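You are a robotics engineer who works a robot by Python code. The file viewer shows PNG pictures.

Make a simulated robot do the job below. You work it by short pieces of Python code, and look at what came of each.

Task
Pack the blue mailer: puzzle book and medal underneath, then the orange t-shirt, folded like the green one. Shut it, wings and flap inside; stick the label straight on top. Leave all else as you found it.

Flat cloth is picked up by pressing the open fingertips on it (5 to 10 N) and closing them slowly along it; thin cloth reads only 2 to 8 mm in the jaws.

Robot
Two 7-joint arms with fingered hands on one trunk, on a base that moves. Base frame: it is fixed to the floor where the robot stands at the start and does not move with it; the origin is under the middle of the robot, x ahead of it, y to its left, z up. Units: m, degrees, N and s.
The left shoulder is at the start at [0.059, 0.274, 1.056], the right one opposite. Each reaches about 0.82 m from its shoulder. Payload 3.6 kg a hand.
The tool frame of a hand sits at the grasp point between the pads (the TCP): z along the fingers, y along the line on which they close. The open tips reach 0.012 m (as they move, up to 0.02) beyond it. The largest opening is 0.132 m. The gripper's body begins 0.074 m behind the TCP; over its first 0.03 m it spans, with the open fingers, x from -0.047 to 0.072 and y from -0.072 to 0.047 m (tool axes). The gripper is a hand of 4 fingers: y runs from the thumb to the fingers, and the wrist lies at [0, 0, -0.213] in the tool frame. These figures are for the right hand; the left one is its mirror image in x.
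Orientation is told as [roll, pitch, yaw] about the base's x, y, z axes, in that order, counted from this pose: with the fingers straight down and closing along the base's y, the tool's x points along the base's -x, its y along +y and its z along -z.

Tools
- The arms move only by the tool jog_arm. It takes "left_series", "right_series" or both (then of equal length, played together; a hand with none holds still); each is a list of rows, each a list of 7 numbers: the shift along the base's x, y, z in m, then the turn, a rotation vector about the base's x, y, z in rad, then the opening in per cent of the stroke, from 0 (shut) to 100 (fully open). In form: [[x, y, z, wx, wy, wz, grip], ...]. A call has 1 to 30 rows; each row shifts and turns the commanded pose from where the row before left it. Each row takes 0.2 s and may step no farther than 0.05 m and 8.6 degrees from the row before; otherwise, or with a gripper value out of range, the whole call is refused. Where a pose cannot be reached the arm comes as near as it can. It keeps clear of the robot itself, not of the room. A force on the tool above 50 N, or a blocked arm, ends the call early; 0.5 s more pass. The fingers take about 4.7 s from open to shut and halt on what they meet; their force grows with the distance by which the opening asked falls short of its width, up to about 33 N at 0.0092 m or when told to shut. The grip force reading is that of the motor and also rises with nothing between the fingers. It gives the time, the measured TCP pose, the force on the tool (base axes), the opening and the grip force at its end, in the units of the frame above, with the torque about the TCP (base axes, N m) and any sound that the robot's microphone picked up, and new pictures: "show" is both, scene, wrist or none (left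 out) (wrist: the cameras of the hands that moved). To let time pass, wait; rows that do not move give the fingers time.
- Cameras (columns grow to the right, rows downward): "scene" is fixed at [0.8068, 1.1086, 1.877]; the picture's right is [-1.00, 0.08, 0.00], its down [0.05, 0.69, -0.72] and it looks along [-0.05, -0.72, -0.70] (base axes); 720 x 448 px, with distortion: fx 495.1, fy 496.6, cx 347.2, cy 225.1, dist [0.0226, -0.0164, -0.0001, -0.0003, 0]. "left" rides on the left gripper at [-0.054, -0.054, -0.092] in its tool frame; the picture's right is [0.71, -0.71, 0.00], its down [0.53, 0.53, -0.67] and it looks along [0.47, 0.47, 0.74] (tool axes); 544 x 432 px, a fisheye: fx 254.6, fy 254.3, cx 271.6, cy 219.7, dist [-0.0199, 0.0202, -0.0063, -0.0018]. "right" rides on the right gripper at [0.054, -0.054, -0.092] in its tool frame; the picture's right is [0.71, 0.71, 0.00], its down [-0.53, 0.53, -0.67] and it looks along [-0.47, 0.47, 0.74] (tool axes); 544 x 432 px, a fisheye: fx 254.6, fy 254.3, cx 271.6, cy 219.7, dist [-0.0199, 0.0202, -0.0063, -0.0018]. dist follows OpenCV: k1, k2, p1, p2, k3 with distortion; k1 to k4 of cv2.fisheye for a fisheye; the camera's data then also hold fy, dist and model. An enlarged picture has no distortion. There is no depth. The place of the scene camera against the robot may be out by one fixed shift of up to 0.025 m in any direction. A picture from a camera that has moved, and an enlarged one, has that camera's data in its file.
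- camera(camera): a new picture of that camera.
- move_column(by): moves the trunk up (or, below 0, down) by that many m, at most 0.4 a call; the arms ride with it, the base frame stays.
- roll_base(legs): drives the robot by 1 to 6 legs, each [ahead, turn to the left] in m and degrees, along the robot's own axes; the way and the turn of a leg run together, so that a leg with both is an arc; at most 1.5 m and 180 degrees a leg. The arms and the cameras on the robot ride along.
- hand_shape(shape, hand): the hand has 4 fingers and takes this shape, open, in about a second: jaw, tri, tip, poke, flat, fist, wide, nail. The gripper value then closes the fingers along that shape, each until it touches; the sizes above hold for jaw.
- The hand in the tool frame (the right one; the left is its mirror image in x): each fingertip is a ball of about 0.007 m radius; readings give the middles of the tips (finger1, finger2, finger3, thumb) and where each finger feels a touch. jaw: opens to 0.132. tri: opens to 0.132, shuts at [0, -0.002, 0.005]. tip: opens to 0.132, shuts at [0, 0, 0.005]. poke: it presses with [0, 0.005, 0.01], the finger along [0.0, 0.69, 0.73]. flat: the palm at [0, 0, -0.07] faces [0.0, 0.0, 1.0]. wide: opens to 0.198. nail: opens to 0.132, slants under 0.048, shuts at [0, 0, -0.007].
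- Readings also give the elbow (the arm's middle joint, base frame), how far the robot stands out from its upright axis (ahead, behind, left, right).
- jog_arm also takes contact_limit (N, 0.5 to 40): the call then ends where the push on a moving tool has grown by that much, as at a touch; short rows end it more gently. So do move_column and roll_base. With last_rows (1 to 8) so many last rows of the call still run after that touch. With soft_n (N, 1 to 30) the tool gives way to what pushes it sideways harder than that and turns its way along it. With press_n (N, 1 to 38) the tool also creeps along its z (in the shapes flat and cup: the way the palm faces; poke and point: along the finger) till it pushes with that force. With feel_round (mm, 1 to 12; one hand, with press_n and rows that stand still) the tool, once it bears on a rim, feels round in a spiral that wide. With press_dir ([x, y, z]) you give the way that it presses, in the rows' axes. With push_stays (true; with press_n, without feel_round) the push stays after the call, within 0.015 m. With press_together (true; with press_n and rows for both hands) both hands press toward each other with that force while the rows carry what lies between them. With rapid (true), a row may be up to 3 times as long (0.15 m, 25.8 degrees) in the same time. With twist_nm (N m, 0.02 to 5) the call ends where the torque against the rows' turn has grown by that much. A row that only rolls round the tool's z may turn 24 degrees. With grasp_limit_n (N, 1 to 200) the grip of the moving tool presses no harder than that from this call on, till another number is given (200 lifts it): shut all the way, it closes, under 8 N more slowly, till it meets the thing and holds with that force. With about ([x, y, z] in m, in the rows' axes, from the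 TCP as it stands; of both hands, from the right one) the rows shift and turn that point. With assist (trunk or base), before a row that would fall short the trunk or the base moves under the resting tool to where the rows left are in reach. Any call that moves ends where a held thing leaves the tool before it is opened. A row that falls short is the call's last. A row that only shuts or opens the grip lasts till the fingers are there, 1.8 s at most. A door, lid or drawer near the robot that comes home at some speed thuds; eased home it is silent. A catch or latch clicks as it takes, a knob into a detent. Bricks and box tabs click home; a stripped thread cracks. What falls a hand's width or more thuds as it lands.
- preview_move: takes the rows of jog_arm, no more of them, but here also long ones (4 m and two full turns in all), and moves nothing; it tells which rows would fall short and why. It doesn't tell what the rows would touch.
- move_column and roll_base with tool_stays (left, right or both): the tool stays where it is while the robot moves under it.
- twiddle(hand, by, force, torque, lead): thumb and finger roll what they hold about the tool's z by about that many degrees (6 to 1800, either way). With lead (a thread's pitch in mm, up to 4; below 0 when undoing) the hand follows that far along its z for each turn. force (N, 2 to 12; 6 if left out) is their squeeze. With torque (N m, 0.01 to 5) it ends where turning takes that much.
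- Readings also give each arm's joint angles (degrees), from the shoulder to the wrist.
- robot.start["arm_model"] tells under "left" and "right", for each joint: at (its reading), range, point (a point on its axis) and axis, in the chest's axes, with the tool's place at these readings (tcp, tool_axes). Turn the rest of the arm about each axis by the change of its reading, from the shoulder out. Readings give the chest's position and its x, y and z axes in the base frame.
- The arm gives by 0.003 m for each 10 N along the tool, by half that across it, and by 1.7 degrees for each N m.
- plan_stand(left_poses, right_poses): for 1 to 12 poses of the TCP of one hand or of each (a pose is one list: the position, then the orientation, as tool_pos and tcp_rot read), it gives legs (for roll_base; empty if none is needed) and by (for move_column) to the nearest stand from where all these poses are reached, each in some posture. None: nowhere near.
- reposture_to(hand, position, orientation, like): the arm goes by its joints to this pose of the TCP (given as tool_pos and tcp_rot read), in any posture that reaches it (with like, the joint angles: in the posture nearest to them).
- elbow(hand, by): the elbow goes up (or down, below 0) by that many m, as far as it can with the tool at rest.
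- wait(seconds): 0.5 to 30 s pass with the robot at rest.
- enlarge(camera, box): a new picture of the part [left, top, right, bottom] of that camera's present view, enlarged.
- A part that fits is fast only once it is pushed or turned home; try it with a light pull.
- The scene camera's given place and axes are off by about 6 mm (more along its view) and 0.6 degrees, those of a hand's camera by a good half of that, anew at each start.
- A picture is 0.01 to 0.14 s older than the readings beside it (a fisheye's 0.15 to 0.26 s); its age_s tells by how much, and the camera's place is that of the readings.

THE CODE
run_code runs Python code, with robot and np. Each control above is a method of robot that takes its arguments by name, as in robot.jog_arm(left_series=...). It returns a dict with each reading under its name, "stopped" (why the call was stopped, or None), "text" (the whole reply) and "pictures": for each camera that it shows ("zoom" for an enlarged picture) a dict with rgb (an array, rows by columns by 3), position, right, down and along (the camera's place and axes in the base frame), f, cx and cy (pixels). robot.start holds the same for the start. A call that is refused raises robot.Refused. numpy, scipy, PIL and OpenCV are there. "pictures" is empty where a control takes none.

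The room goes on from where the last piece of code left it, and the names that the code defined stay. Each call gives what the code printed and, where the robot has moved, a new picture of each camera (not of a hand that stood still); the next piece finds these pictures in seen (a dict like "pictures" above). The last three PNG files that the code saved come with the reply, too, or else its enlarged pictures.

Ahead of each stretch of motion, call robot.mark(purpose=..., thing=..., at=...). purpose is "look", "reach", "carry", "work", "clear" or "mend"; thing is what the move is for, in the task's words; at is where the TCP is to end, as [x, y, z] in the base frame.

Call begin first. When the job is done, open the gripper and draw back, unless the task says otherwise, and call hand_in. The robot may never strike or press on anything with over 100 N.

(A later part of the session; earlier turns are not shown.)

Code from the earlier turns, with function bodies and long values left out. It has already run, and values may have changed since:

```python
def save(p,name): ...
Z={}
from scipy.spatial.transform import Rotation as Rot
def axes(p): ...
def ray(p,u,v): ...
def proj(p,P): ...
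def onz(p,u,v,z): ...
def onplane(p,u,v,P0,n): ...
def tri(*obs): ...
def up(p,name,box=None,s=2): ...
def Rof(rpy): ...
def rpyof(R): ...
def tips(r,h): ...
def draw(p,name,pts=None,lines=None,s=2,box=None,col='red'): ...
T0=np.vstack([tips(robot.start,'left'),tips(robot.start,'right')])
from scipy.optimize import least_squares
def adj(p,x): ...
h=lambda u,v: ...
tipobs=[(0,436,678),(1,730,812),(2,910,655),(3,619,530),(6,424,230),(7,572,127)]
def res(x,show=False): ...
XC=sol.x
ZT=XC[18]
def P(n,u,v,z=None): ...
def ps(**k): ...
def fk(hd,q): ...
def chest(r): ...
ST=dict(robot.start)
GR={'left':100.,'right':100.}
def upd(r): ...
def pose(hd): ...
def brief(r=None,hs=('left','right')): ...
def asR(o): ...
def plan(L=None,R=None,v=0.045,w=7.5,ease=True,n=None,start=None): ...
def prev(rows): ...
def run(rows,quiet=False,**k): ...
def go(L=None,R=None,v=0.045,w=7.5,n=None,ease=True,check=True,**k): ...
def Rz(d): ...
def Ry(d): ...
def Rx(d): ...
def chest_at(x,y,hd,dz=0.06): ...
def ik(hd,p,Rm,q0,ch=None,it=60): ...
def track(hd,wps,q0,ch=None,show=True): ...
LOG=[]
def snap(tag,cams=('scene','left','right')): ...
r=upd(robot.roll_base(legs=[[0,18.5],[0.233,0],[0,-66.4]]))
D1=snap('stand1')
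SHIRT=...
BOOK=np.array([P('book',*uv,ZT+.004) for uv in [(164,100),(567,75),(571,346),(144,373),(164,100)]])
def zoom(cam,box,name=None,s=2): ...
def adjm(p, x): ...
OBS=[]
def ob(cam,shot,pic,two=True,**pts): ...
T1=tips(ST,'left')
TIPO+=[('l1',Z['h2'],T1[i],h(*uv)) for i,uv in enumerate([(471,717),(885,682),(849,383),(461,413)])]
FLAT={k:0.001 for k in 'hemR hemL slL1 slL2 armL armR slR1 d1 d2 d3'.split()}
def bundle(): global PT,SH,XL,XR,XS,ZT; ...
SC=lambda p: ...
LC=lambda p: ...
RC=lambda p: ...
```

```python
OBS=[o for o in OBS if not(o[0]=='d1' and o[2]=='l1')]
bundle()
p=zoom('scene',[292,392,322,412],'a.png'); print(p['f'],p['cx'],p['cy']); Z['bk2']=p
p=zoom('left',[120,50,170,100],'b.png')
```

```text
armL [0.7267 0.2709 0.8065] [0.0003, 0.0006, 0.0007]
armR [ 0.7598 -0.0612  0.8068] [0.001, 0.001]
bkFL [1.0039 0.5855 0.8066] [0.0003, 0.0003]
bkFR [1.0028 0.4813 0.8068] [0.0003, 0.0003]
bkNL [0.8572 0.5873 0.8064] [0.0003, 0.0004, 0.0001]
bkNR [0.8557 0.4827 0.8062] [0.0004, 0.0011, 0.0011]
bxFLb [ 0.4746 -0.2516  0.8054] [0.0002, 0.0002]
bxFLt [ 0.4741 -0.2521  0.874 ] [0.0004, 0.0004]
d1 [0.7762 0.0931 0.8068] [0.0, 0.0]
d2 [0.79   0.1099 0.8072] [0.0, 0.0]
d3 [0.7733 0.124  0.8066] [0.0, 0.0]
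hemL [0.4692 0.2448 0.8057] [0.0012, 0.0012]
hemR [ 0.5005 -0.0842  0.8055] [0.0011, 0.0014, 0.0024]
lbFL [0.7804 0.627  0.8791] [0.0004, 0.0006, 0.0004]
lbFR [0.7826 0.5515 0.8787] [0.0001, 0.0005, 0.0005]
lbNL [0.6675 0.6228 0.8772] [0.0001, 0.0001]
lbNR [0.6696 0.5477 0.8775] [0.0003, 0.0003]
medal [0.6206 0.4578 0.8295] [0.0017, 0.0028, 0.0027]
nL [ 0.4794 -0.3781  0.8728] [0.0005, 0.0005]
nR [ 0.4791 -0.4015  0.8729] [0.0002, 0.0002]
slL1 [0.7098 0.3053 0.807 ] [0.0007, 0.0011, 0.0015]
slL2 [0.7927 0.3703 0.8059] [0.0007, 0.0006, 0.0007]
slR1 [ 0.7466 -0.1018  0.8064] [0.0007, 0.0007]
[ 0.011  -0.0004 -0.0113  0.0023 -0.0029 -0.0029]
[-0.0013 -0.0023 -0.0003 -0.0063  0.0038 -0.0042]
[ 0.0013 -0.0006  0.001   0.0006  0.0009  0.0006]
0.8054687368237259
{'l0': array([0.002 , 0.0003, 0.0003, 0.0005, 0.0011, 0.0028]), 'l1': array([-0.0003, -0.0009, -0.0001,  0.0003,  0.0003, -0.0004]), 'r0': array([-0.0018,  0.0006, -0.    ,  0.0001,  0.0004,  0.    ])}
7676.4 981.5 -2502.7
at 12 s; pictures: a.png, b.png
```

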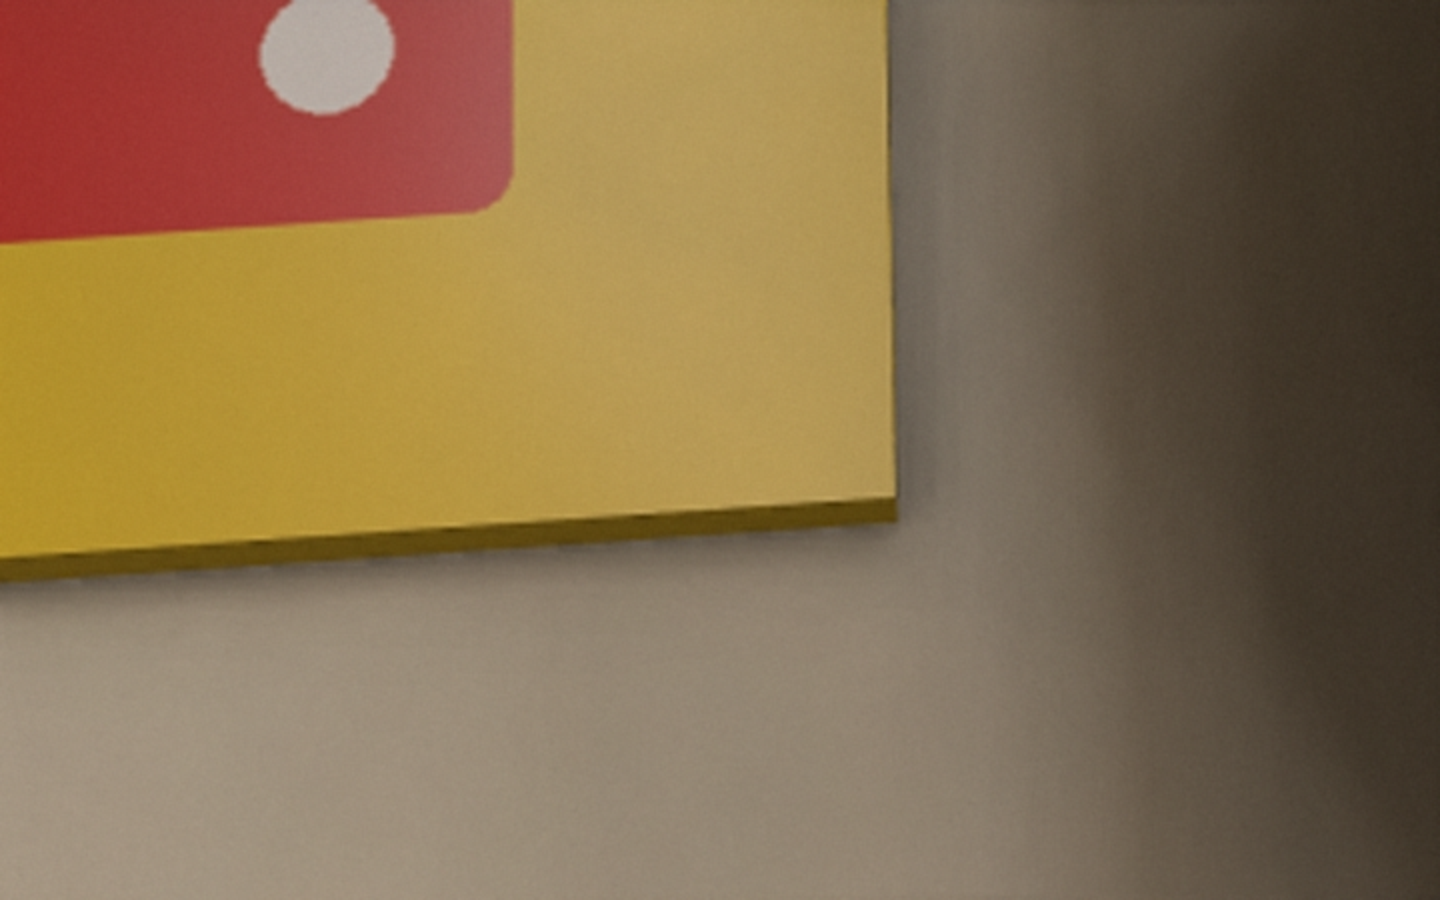

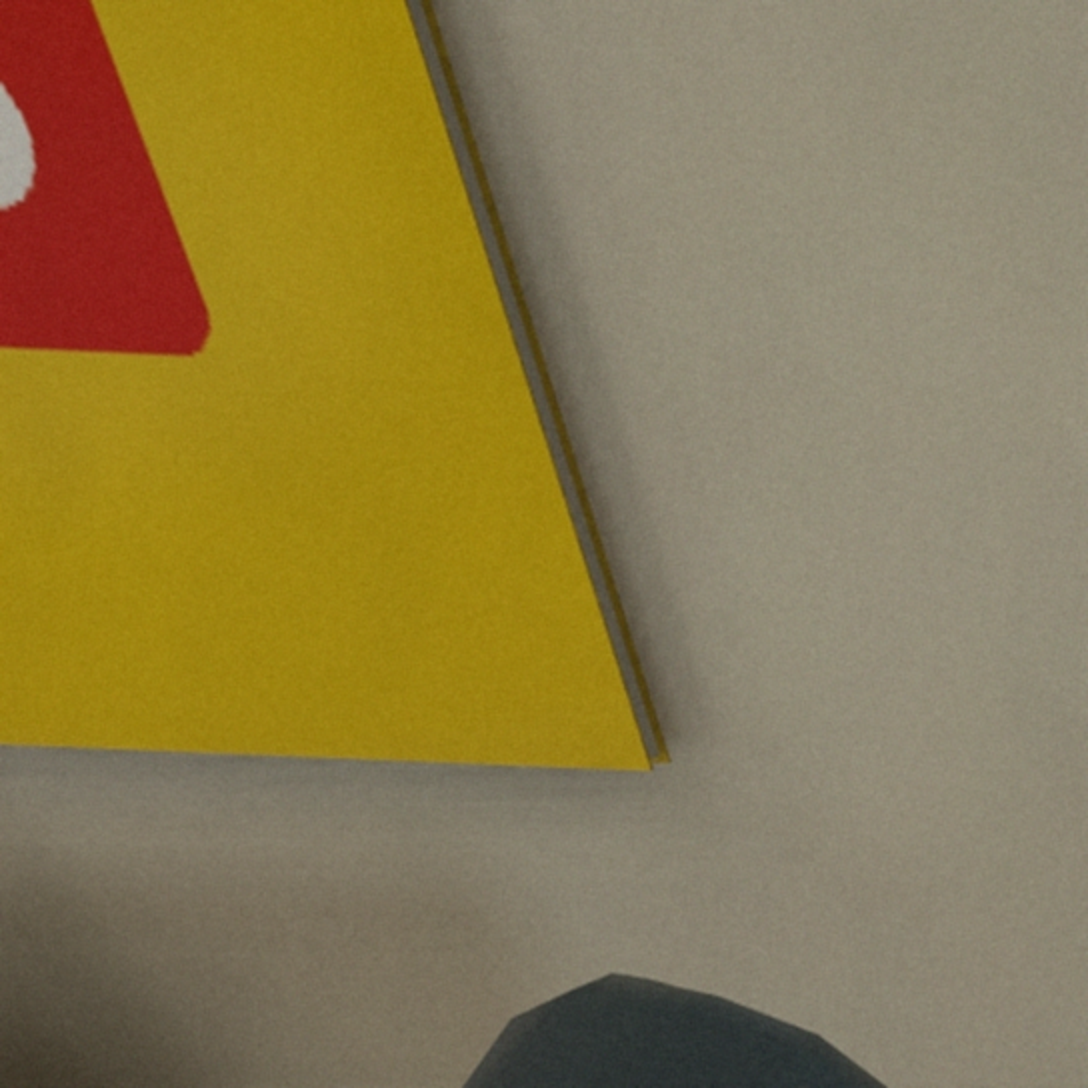

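```python
robot.mark(purpose='reach',thing='puzzle book',at=[0.930,0.534,0.81])
r=upd(robot.hand_shape(shape='wide',hand='left')); brief(r,['left']); print(r['left_fingertips']); GR['left']=100
r=go(L=[((0.90,0.49,0.93),(0,0,44.4),92),((0.930,0.534,0.845),(0,0,44.4),88)])
print(r['left_fingertips']); print(tips(r,'left'))
```

```text
t 12.6 stopped: None base [0.2395, 0.088, -47.3]
  left [0.8259, 0.3327, 1.0029] [0.1, 0.0, 45.7] F [-0.1, -0.2, -0.1] gap 0.1928 gf 0.1 q [76.7, 136.3, -79.0, 113.3, -66.9, 85.7, -3.0]
[[-0.1042, -0.0004, -0.017], [0.0001, 0.1033, -0.0167], [0.1044, 0.0003, -0.0167], [0.0008, -0.1038, -0.0171]]
rows 8 every row is in reach
left fingertips at the last pose, as now bent (base frame): [[1.004, 0.608, 0.862], [0.857, 0.609, 0.862], [0.855, 0.462, 0.862], [1.002, 0.461, 0.862]]
t 14.8 stopped: None base [0.2395, 0.0881, -47.3]
  left [0.9298, 0.5339, 0.8447] [0.0, 0.0, 44.4] F [-0.3, 0.6, 0.1] gap 0.1827 gf 0.0 q [77.1, 116.3, -129.1, 62.7, -42.1, 59.4, -57.4]
  * left joints allow a turn about the tool's z of [110.0, -230.0]
[[-0.0933, 0.0003, -0.0062], [-0.0006, 0.0924, -0.0057], [0.0925, -0.0003, -0.0052], [0.0001, -0.0902, -0.007]]
[[0.9963 0.5994 0.8509]
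 [0.8656 0.6003 0.8504]
 [0.8639 0.469  0.8499]
 [0.9928 0.4694 0.8517]]
at 15 s; pictures: scene, left
```

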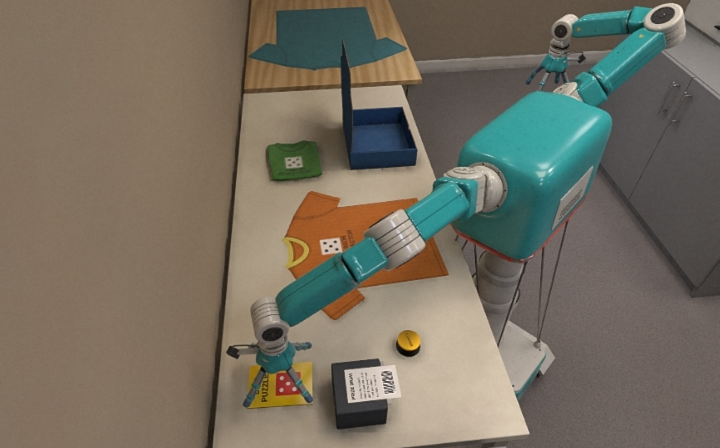

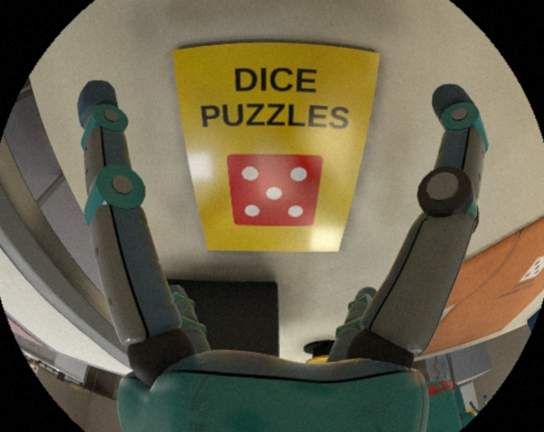

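```python
D2=snap('overbook',('left',)); p=D2['left']
im=np.asarray(p['rgb']).astype(float)
T=tips(ST,'left')
draw(LC(p),'a.png',pts=np.vstack([T,T*[1,1,0]+[0,0,0.81]]),lines=[[PT[k] for k in('bkFL','bkFR','bkNR','bkNL','bkFL')]])
c=[(173,50),(379,52),(340,251),(208,251)]
for z in(0.805,0.807,0.809):
    Q=np.array([onz(LC(p),*uv,z) for uv in c]); print(z,Q[:,:2].round(4).tolist(),Q.mean(0),np.linalg.norm(Q-np.roll(Q,1,0),axis=1))
```

```text
0.805 [[1.0043, 0.5844], [1.0036, 0.4815], [0.8556, 0.4809], [0.8561, 0.5873]] [0.9299 0.5335 0.805 ] [0.1482 0.1028 0.148  0.1063]
0.807 [[1.0044, 0.5836], [1.0037, 0.4824], [0.8579, 0.4817], [0.8585, 0.5865]] [0.9311 0.5336 0.807 ] [0.146  0.1013 0.1458 0.1047]
0.809 [[1.0045, 0.5829], [1.0038, 0.4832], [0.8603, 0.4826], [0.8608, 0.5857]] [0.9323 0.5336 0.809 ] [0.1437 0.0997 0.1435 0.1031]
at 15 s; pictures: a.png
```

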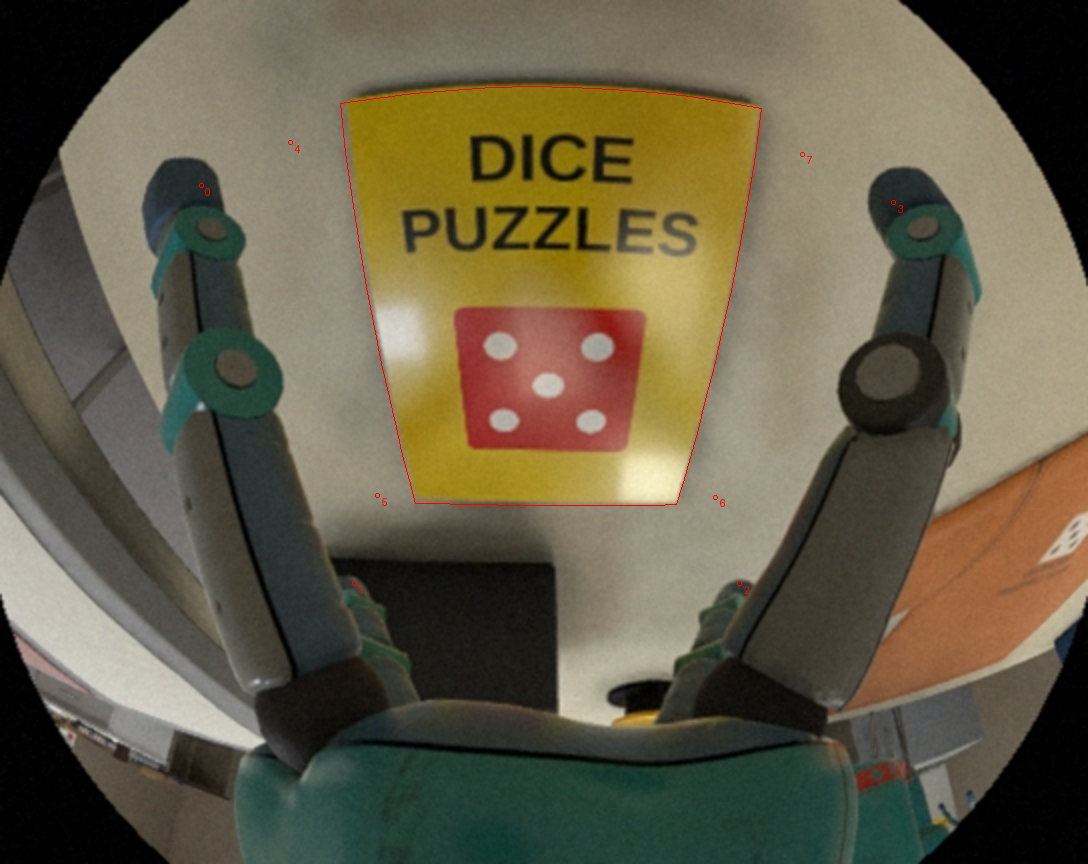

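```python
def touch(r,hd):
    for k,v in r.items():
        if hd in k and ('touch' in k or 'feel' in k): print(k,v)
r=go(L=[((0.930,0.5335,0.795),(0,0,44.4),88)],v=0.008,contact_limit=3)
print(r['left_fingertips']); print(tips(r,'left'))
```

```text
rows 8 every row is in reach
left fingertips at the last pose, as now bent (base frame): [[0.994, 0.598, 0.8], [0.866, 0.599, 0.8], [0.864, 0.471, 0.8], [0.99, 0.472, 0.799]]
t 17.5 stopped: None base [0.2395, 0.0881, -47.3]
  left [0.9296, 0.534, 0.7957] [0.0, 0.3, 44.6] F [0.0, 0.3, 0.5] gap 0.175 gf 0.0 q [56.0, 108.5, -122.1, 60.6, -25.8, 51.8, -64.8]
  * left_touch [None, None, [0.0954, 0.0004, -0.0029], None]
  * left joints allow a turn about the tool's z of [100.0, -240.0]
[[-0.0945, 0.0001, -0.0092], [0.0003, 0.0944, -0.0083], [0.0949, 0.0006, -0.009], [0.0009, -0.0942, -0.0102]]
[[0.9968 0.6005 0.8044]
 [0.8631 0.601  0.804 ]
 [0.8616 0.4678 0.8052]
 [0.9951 0.4663 0.8059]]
at 18 s; pictures: scene, left
```

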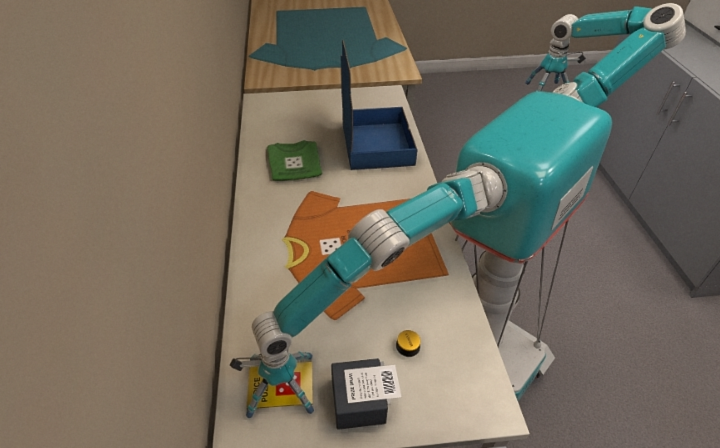

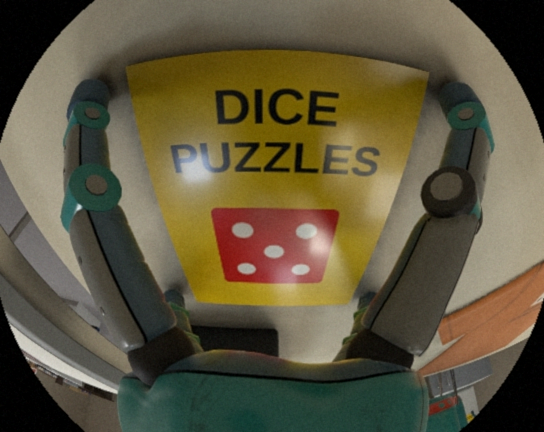

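```python
rows=[[0,0,0,0,0,0,88]]*2+[[0,0,0.0011,0,0,0,88-1.7*(i+1)] for i in range(6)]+[[0,0,0,0,0,0,g] for g in(76,74,72,70,70,70,70)]
r=run({'left_series':rows},press_n=3,grasp_limit_n=8)
print(r['left_fingertips']); print(tips(r,'left'))
```

```text
t 20.7 stopped: None base [0.2395, 0.0881, -47.2]
  left [0.9292, 0.5345, 0.8035] [0.1, 0.2, 44.7] F [0.1, -0.1, 2.7] gap 0.1522 gf 5.1 q [57.0, 109.7, -121.4, 61.2, -27.9, 52.6, -63.6]
  * left_mean force [0.03, 0.37, 3.37]
  * left_touch [[-0.0774, -0.0026, 0.0024], [0.0032, 0.0782, 0.0026], [0.0788, 0.003, 0.0019], [-0.0029, -0.0787, 0.0017]]
  * right_mean force [-0.07, -0.02, -0.09]
  * left joints allow a turn about the tool's z of [100.0, -230.0]
[[-0.0802, 0.0007, 0.0005], [0.0, 0.0813, 0.0003], [0.0818, 0.0005, -0.0011], [-0.0001, -0.0813, 0.0001]]
[[0.9857 0.5914 0.8027]
 [0.872  0.5923 0.8033]
 [0.8707 0.4773 0.8049]
 [0.9865 0.4768 0.8033]]
at 21 s; pictures: scene, left
```

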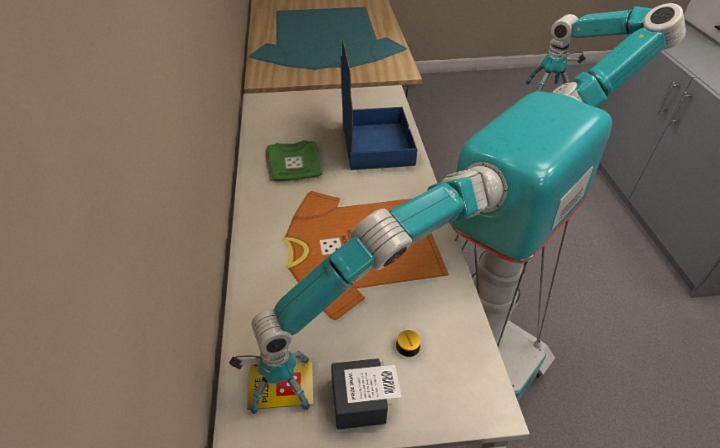

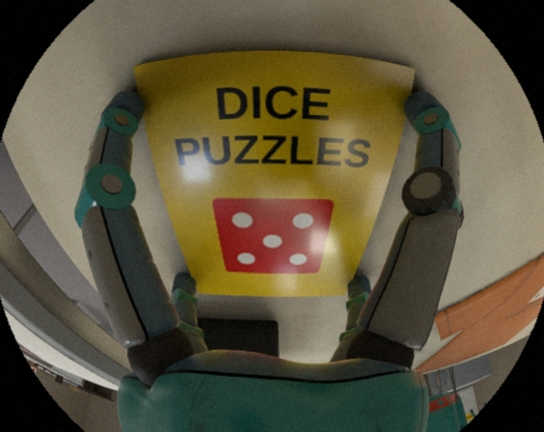

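```python
robot.mark(purpose='carry',thing='puzzle book',at=[0.585,-0.35,0.812])
r=run({'left_series':[[0,0,dz,0,0,0,70] for dz in(0.003,0.005,0.008,0.008,0.006)]})
print(r['left_fingertips'])
p=zoom('scene',[220,320,330,430],'a.png')
```

```text
t 21.9 stopped: stopped in row 4 (left hand): the held thing left the tool; the commanded pose is now the measured one base [0.2395, 0.0881, -47.2]
  left [0.9295, 0.5341, 0.8249] [0.0, 0.1, 44.5] F [-0.1, -0.1, -0.3] gap 0.1337 gf 0.1 q [58.6, 112.9, -118.3, 62.6, -33.2, 55.3, -60.9]
  * left joints allow a turn about the tool's z of [110.0, -230.0]
  * stopped in row 4 (left hand) the held thing left the tool; the commanded pose is now the measured one
[[-0.0752, 0.0002, 0.0032], [0.0, 0.0749, 0.0035], [0.0742, -0.0001, 0.005], [0.0002, -0.0757, 0.0038]]
at 22 s; pictures: scene, left, a.png
```

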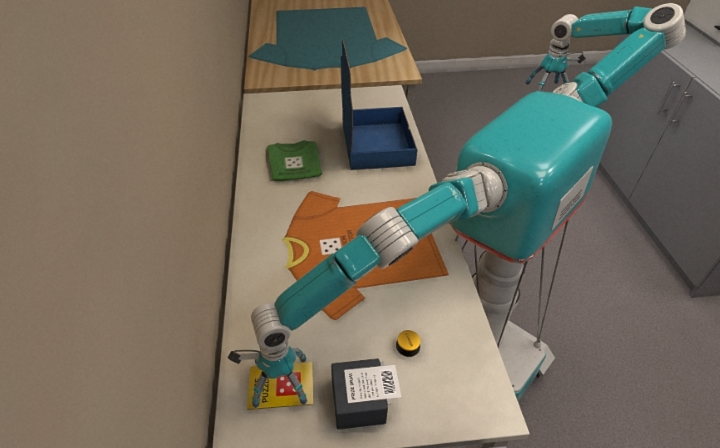

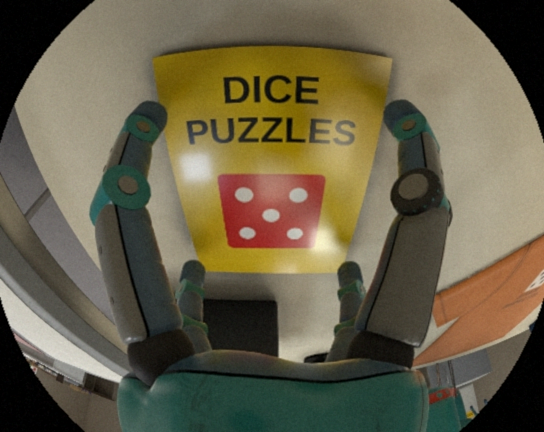

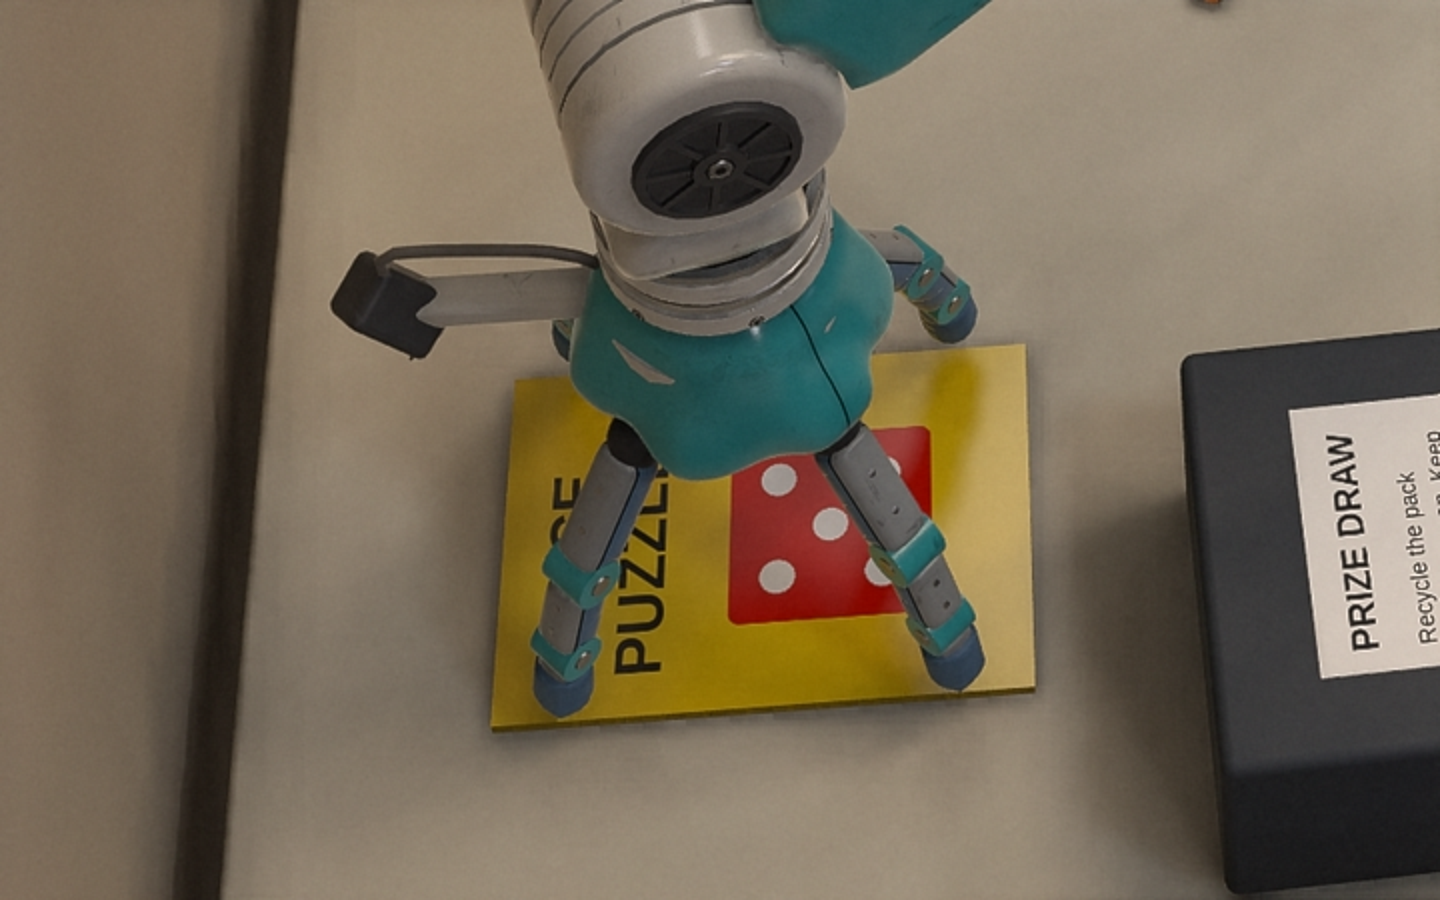

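```python
p=seen['left']; c=[(153,58),(392,58),(345,272),(198,272)]
Q=np.array([onz(LC(p),*uv,0.804) for uv in c]); print(Q[:,:2].round(4).tolist(),Q.mean(0),np.linalg.norm(Q-np.roll(Q,1,0),axis=1))
robot.mark(purpose='mend',thing='puzzle book',at=[0.930,0.534,0.81])
r=upd(robot.hand_shape(shape='tip',hand='left')); GR['left']=100; print(r['left_fingertips'],r['left_finger_gap'])
r=go(L=[((0.9305,0.534,0.822),(0,0,-0.4),93)])
print(r['left_fingertips']); print(tips(r,'left'))
p=zoom('scene',[220,320,330,430],'a.png')
```

```text
[[1.0019, 0.5878], [1.0019, 0.4831], [0.8508, 0.4794], [0.851, 0.5931]] [0.9264 0.5358 0.804 ] [0.1509 0.1047 0.1511 0.1137]
[[-0.0939, -0.0003, -0.0069], [-0.0005, 0.0734, 0.0053], [0.0961, 0.0, -0.0088], [-0.0002, -0.0737, 0.0037]] 0.1319
rows 8 every row is in reach
left fingertips at the last pose, as now bent (base frame): [[1.024, 0.534, 0.829], [0.931, 0.607, 0.817], [0.834, 0.535, 0.831], [0.93, 0.461, 0.817]]
t 25.0 stopped: None base [0.2395, 0.0881, -47.2]
  left [0.9305, 0.5342, 0.8216] [0.2, 0.1, -0.7] F [0.3, 0.2, 0.0] gap 0.1232 gf 0.1 q [56.9, 112.4, -117.2, 62.5, -32.7, 54.9, -106.2]
  * left joints allow a turn about the tool's z of [60.0, -270.0]
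[[-0.0961, -0.0001, -0.0088], [-0.0008, 0.0686, 0.0044], [0.096, -0.0001, -0.01], [-0.0001, -0.0682, 0.0048]]
[[1.0266 0.5329 0.8302]
 [0.9321 0.6028 0.8174]
 [0.8345 0.5352 0.8318]
 [0.9298 0.466  0.8166]]
at 25 s; pictures: scene, left, a.png
```

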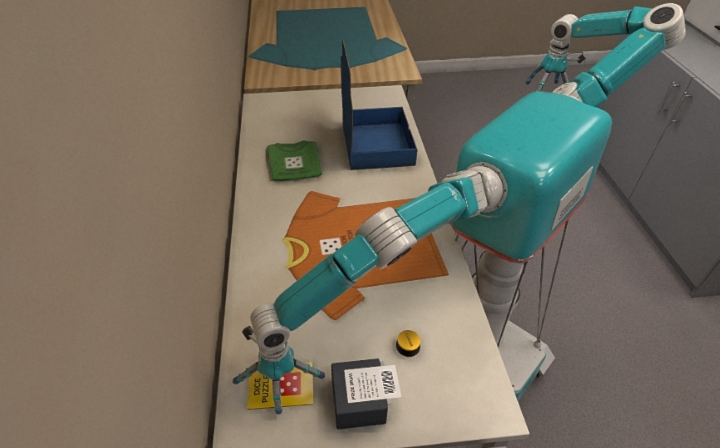

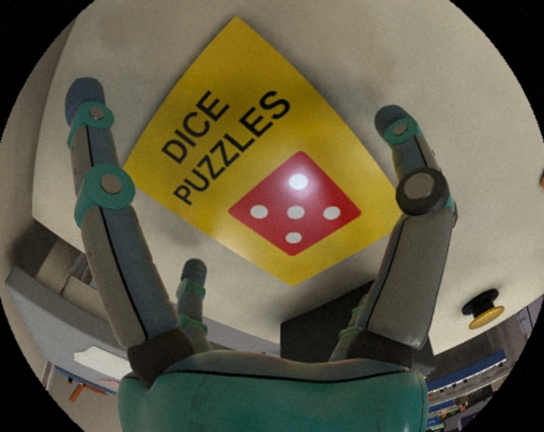

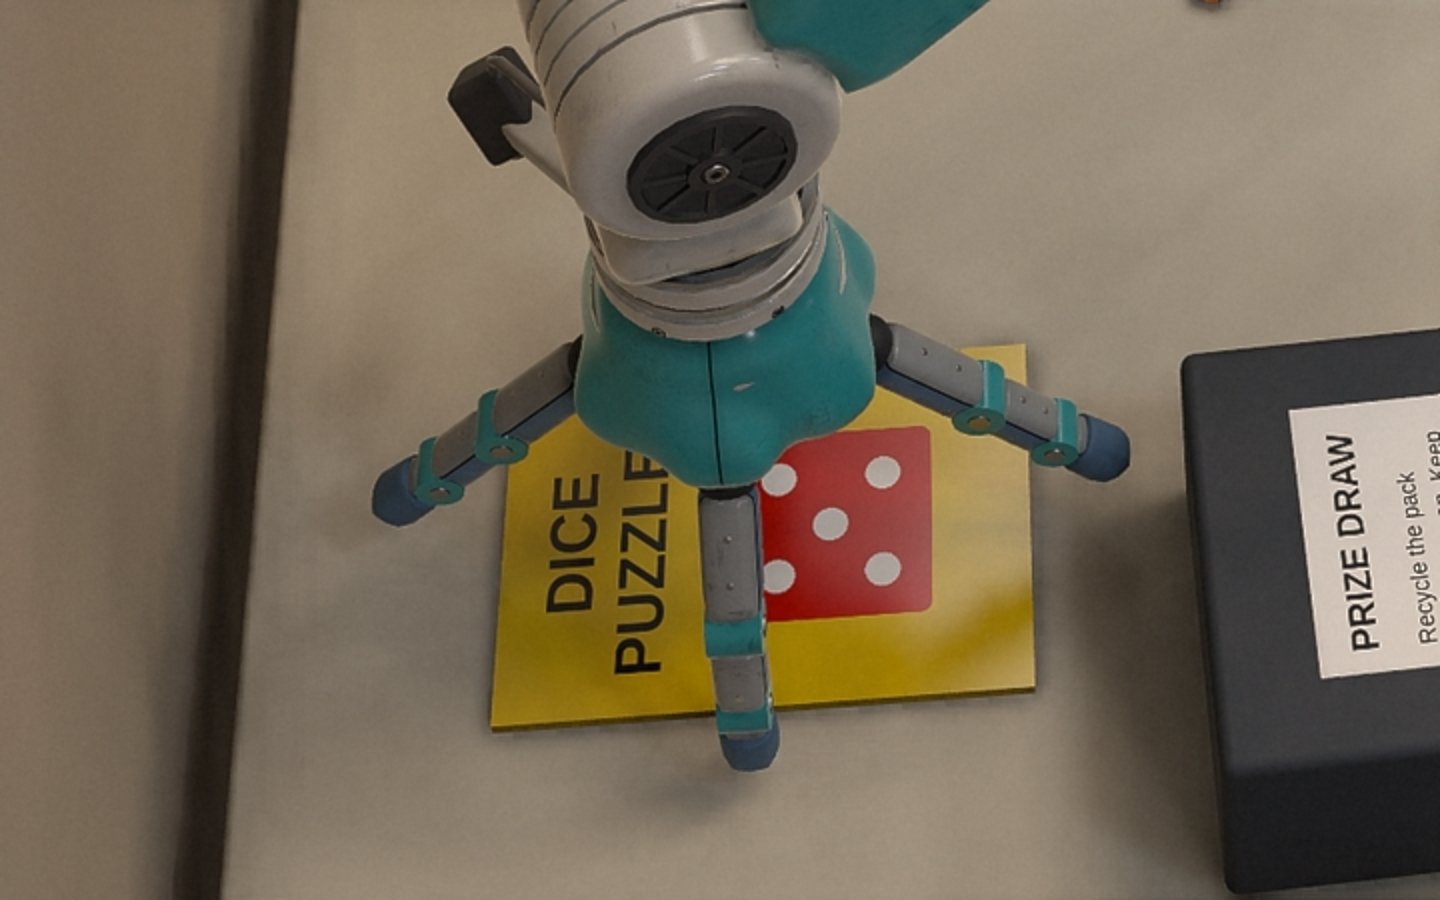

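```python
p=seen['left']
Q=np.array([onz(LC(p),*uv,0.804) for uv in [(237,16),(292,285)]]); print(Q,Q.mean(0),np.linalg.norm(Q[0]-Q[1]))
r=go(L=[((0.9300,0.534,0.8095),(0,0,-0.4),87)],v=0.005,check=False)
print(tips(r,'left'))
rows=[[0,0,0,0,0,0,87]]*3+[[0,0,0,0,0,0,g] for g in(84.5,82,79.5,77,74.5,72,68,68,68,68,68,68)]
r=run({'left_series':rows},press_n=12,grasp_limit_n=14)
print(r['left_fingertips']); print(tips(r,'left'))
```

```text
[[1.0007 0.4837 0.804 ]
 [0.8559 0.5883 0.804 ]] [0.9283 0.536  0.804 ] 0.17860203733984403
t 26.3 stopped: None base [0.2395, 0.0881, -47.2]
  left [0.9295, 0.5337, 0.8106] [0.1, 0.0, 0.0] F [-0.2, 0.1, 0.1] gap 0.1134 gf 0.1 q [55.8, 111.0, -118.3, 62.2, -30.4, 53.2, -106.7]
  * left joints allow a turn about the tool's z of [60.0, -280.0]
[[1.0267 0.533  0.8201]
 [0.93   0.5966 0.806 ]
 [0.8329 0.5339 0.8214]
 [0.9292 0.4698 0.806 ]]
t 29.7 stopped: None base [0.2395, 0.0881, -47.2]
  left [0.9301, 0.5343, 0.8097] [0.0, -0.2, 0.1] F [-1.7, -1.6, 11.3] gap 0.098 gf 5.3 q [55.1, 110.5, -118.4, 61.6, -29.0, 53.0, -107.5]
  * left_mean force [-1.1, -0.92, 11.56]
  * left_touch [None, [0.0012, 0.0552, 0.0099], None, [0.001, -0.0569, 0.0088]]
  * right_mean force [-0.02, 0.01, -0.23]
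  * left joints allow a turn about the tool's z of [60.0, -280.0]
[[-0.0916, -0.0008, -0.004], [0.0006, 0.0551, 0.0049], [0.0892, -0.0001, -0.0035], [-0.0004, -0.0583, 0.0054]]
[[1.0217 0.5337 0.814 ]
 [0.9294 0.5894 0.8048]
 [0.8409 0.534  0.8129]
 [0.9306 0.476  0.8043]]
at 30 s; pictures: scene, left
```

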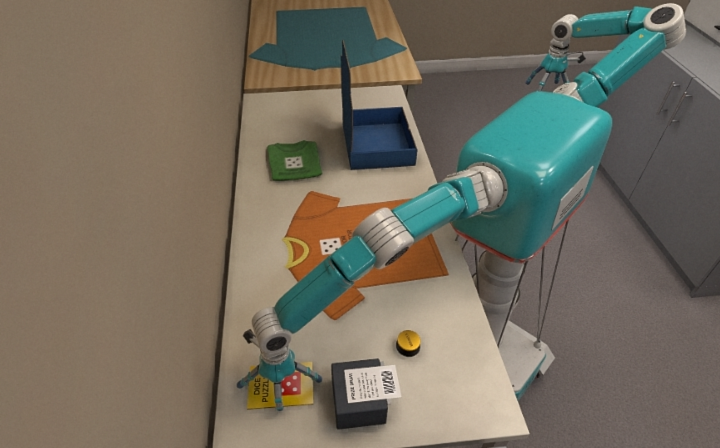

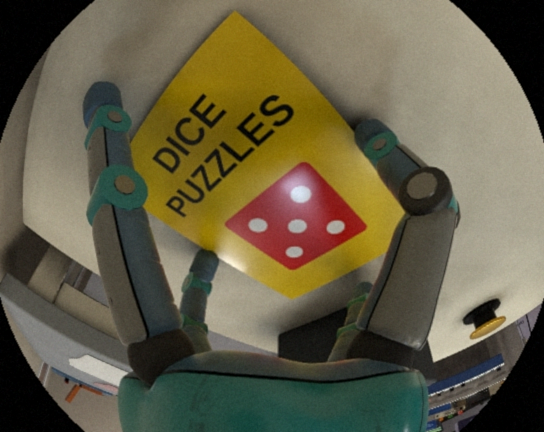

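```python
p=zoom('scene',[266,395,294,417],'a.png')
p=zoom('left',[335,100,405,170],'b.png')
p=zoom('left',[180,232,230,282],'c.png')
```

```text
at 30 s; pictures: a.png, b.png, c.png
```

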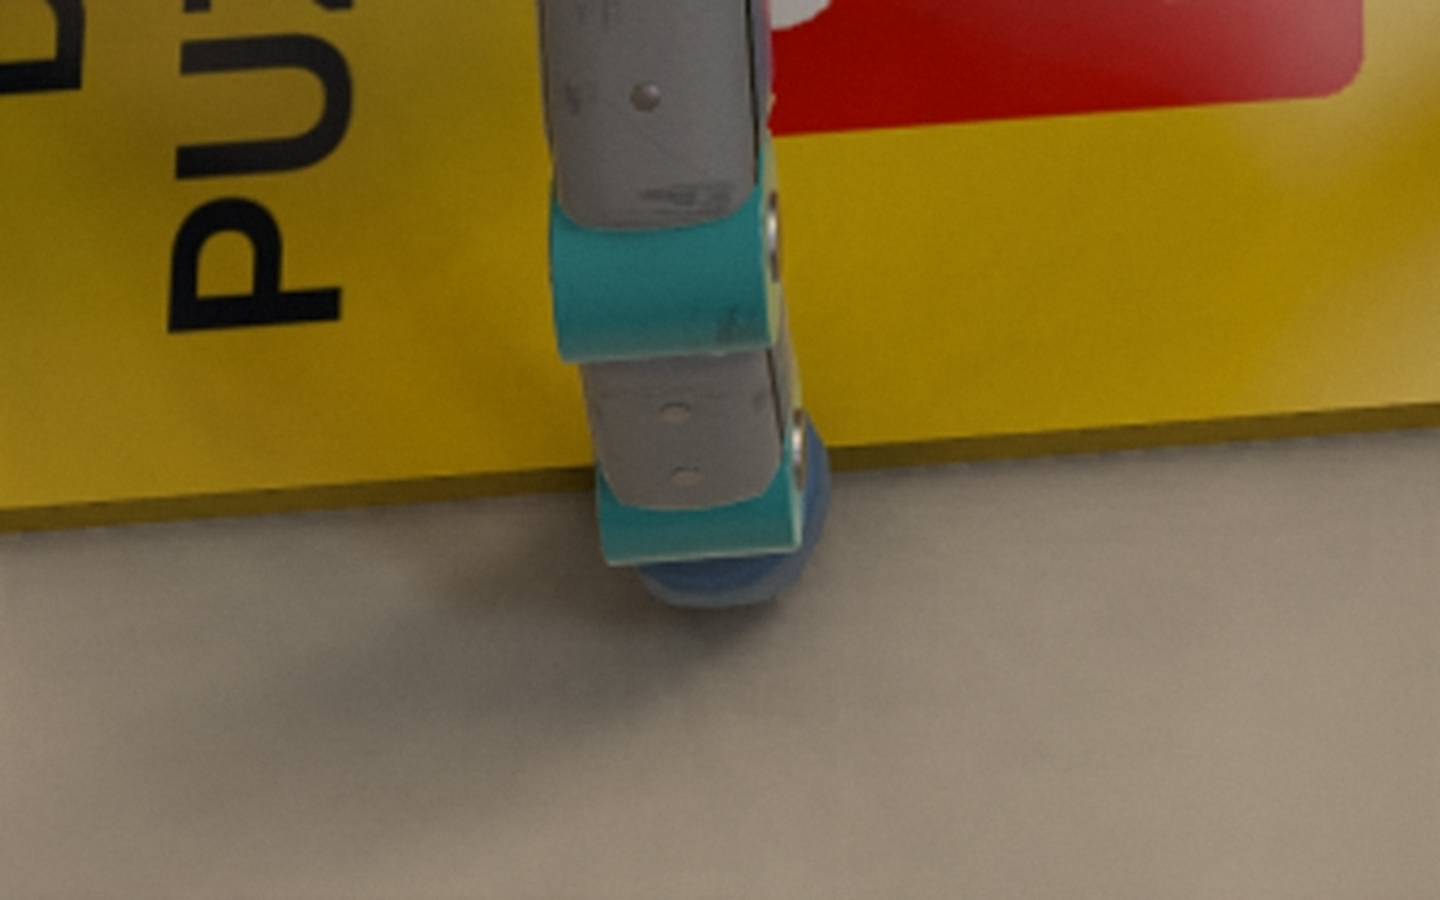

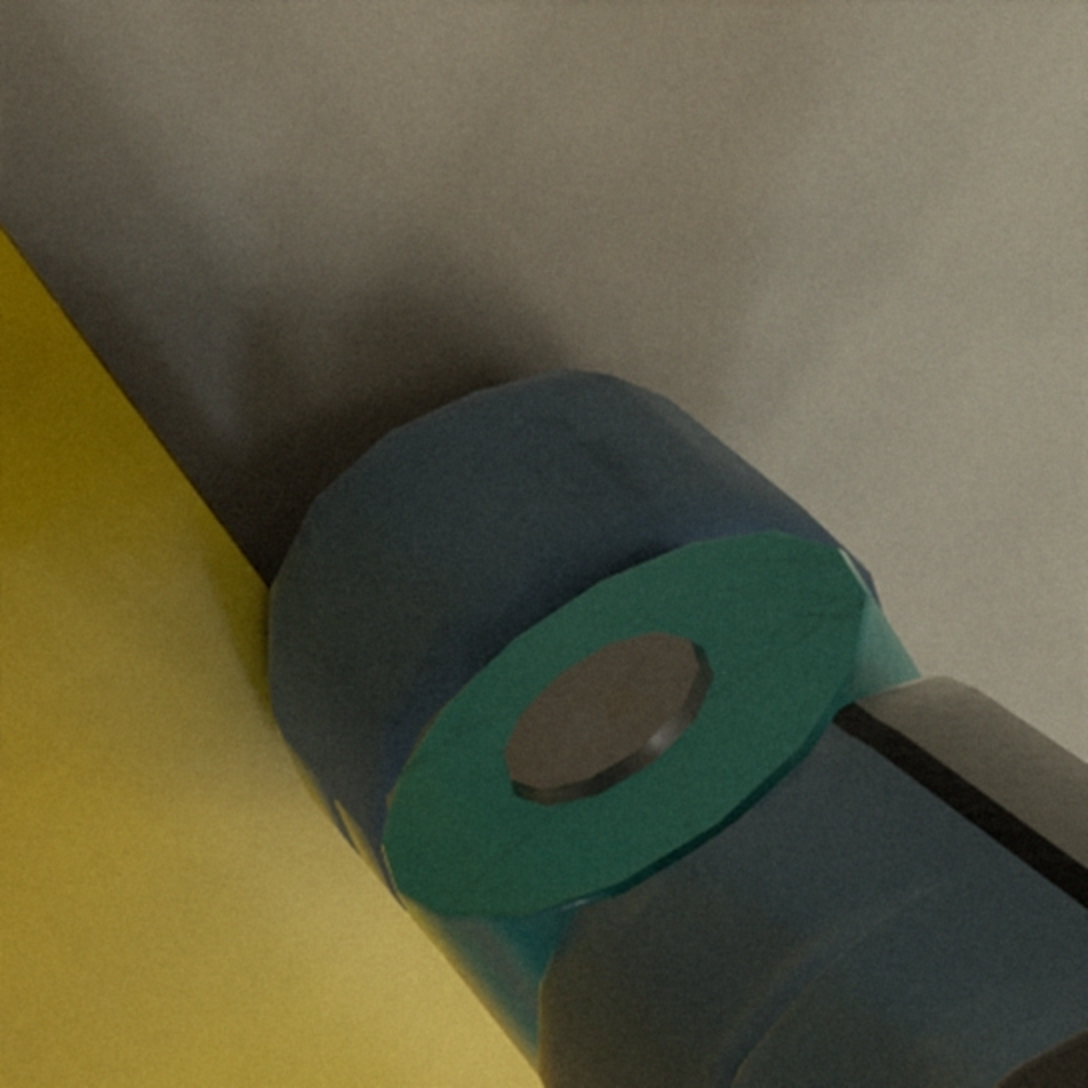

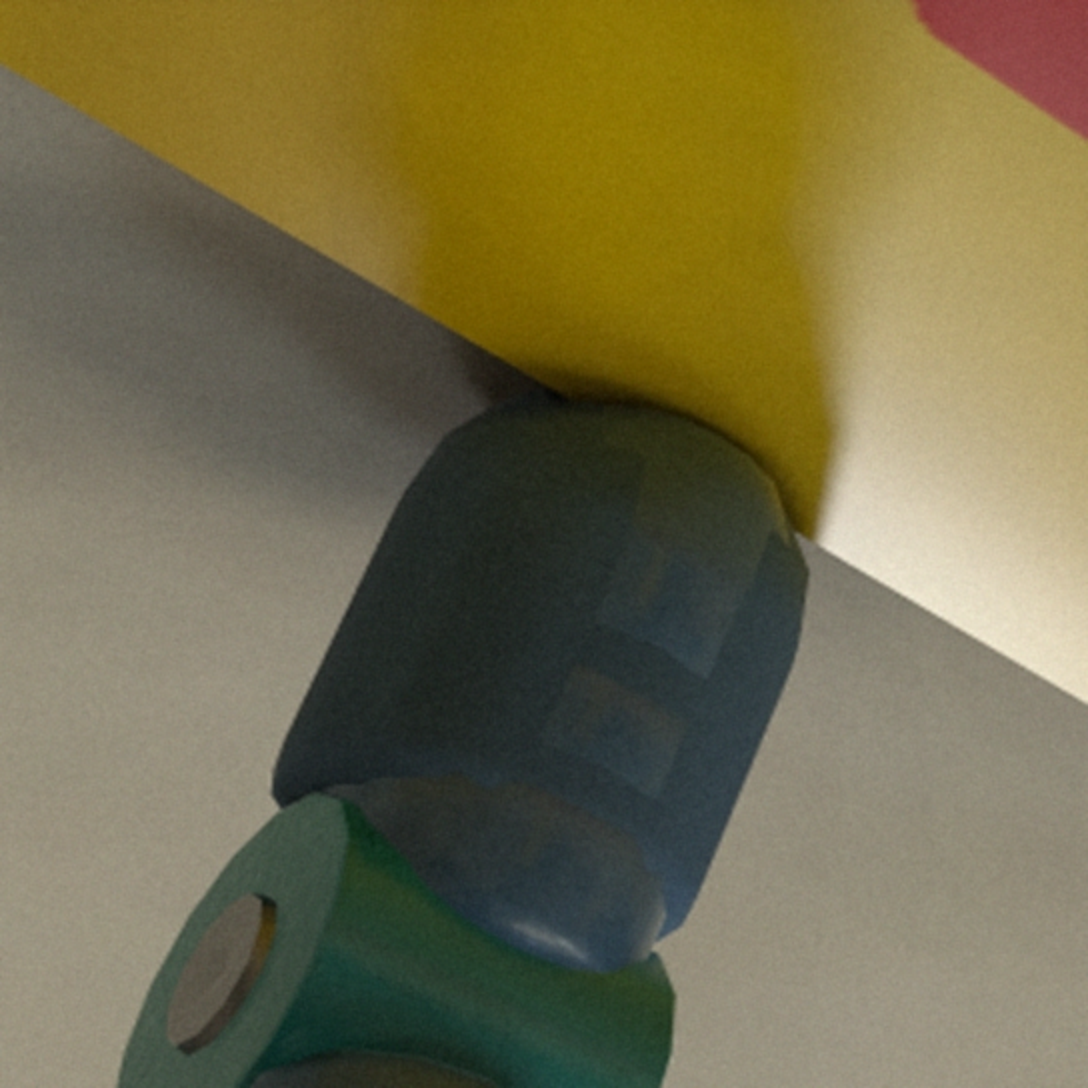

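```python
robot.mark(purpose='carry',thing='puzzle book',at=[0.585,-0.35,0.815])
r=run({'left_series':[[0,0,dz,0,0,0,68] for dz in(0.003,0.003,0.004,0.005)]})
print(r['left_fingertips'])
p=zoom('scene',[240,350,320,420],'a.png')
```

```text
t 31.3 stopped: stopped in row 4 (left hand): the held thing left the tool; the commanded pose is now the measured one base [0.2395, 0.0881, -47.2]
  left [0.93, 0.5341, 0.8196] [0.0, -0.1, 0.0] F [-0.2, 0.0, -0.1] gap 0.0871 gf 0.1 q [55.8, 112.2, -116.8, 62.6, -31.7, 54.3, -106.1]
  * left joints allow a turn about the tool's z of [60.0, -270.0]
  * stopped in row 4 (left hand) the held thing left the tool; the commanded pose is now the measured one
[[-0.0897, -0.0009, -0.0034], [-0.0006, 0.0495, 0.006], [0.0945, -0.0007, -0.0084], [-0.0001, -0.0509, 0.0054]]
at 31 s; pictures: scene, left, a.png
```

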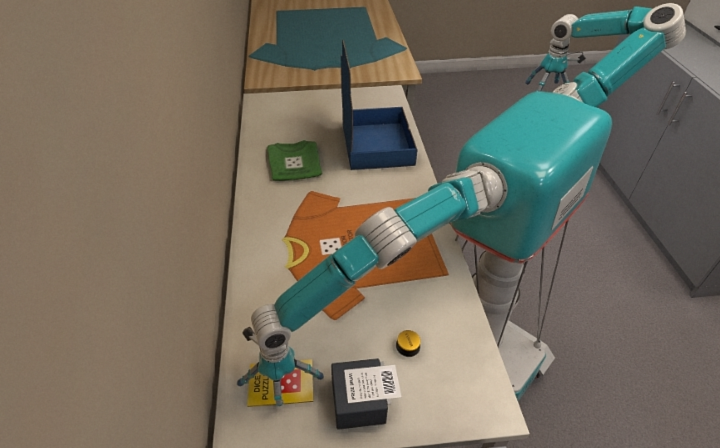

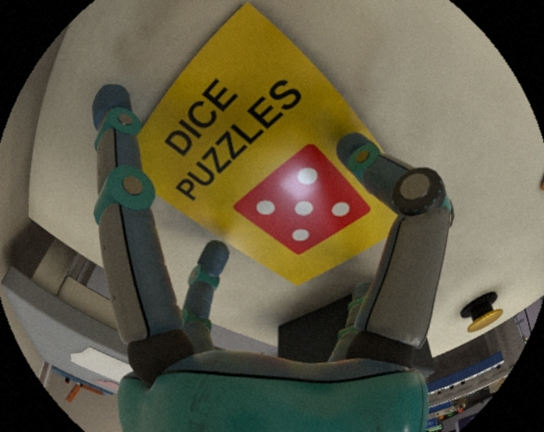

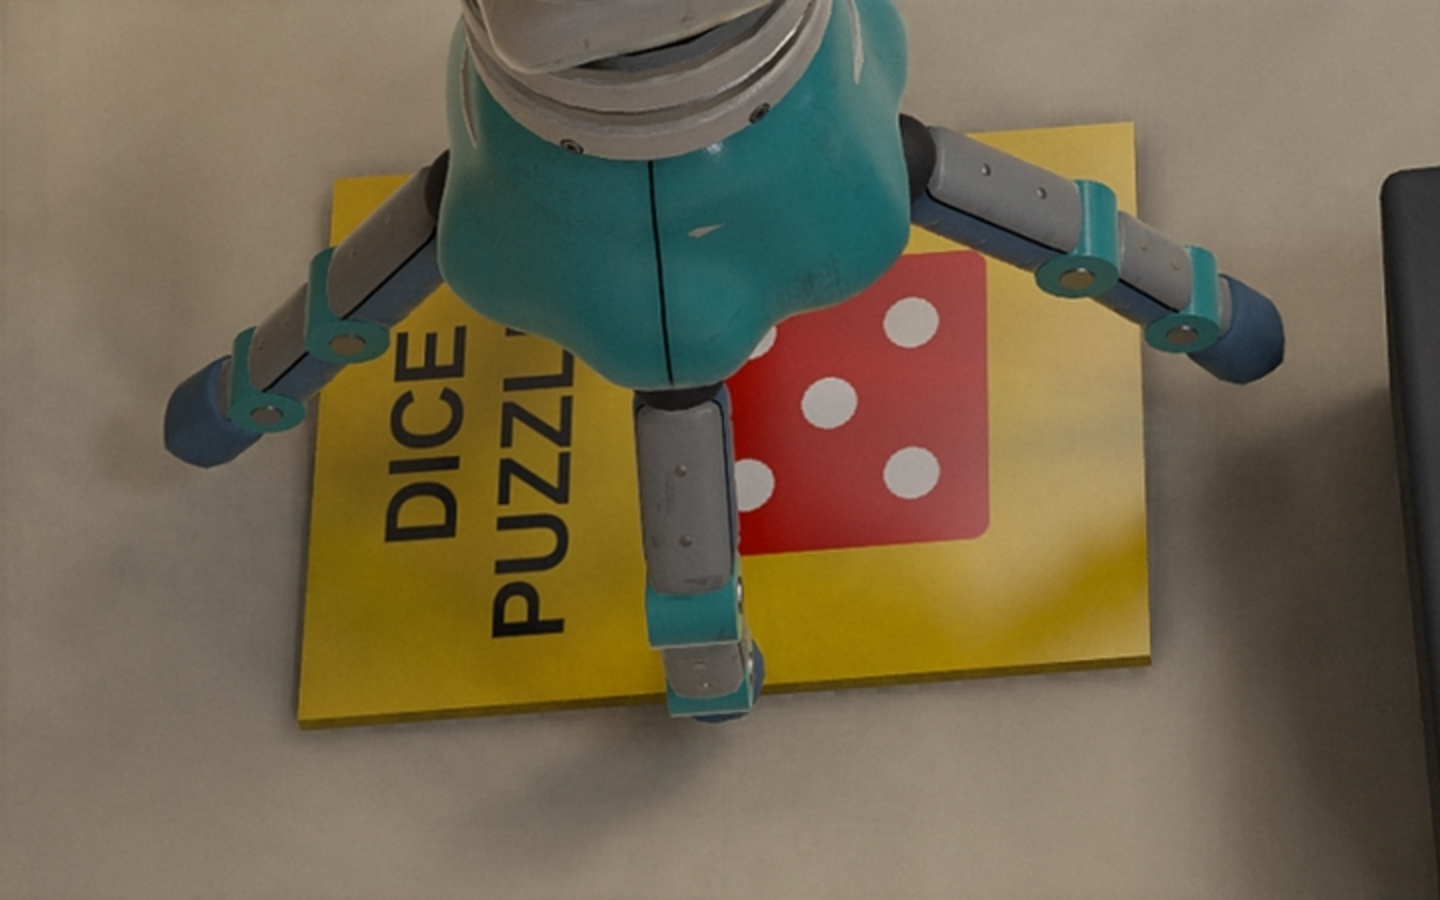

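```python
import matplotlib; matplotlib.use('Agg')
```

```text
Traceback (most recent call last):
  File "code26", line 2, in <module>
    import matplotlib; matplotlib.use('Agg')
    ^^^^^^^^^^^^^^^^^
ModuleNotFoundError: No module named 'matplotlib'
at 31 s; pictures: none, as the robot has not moved
```

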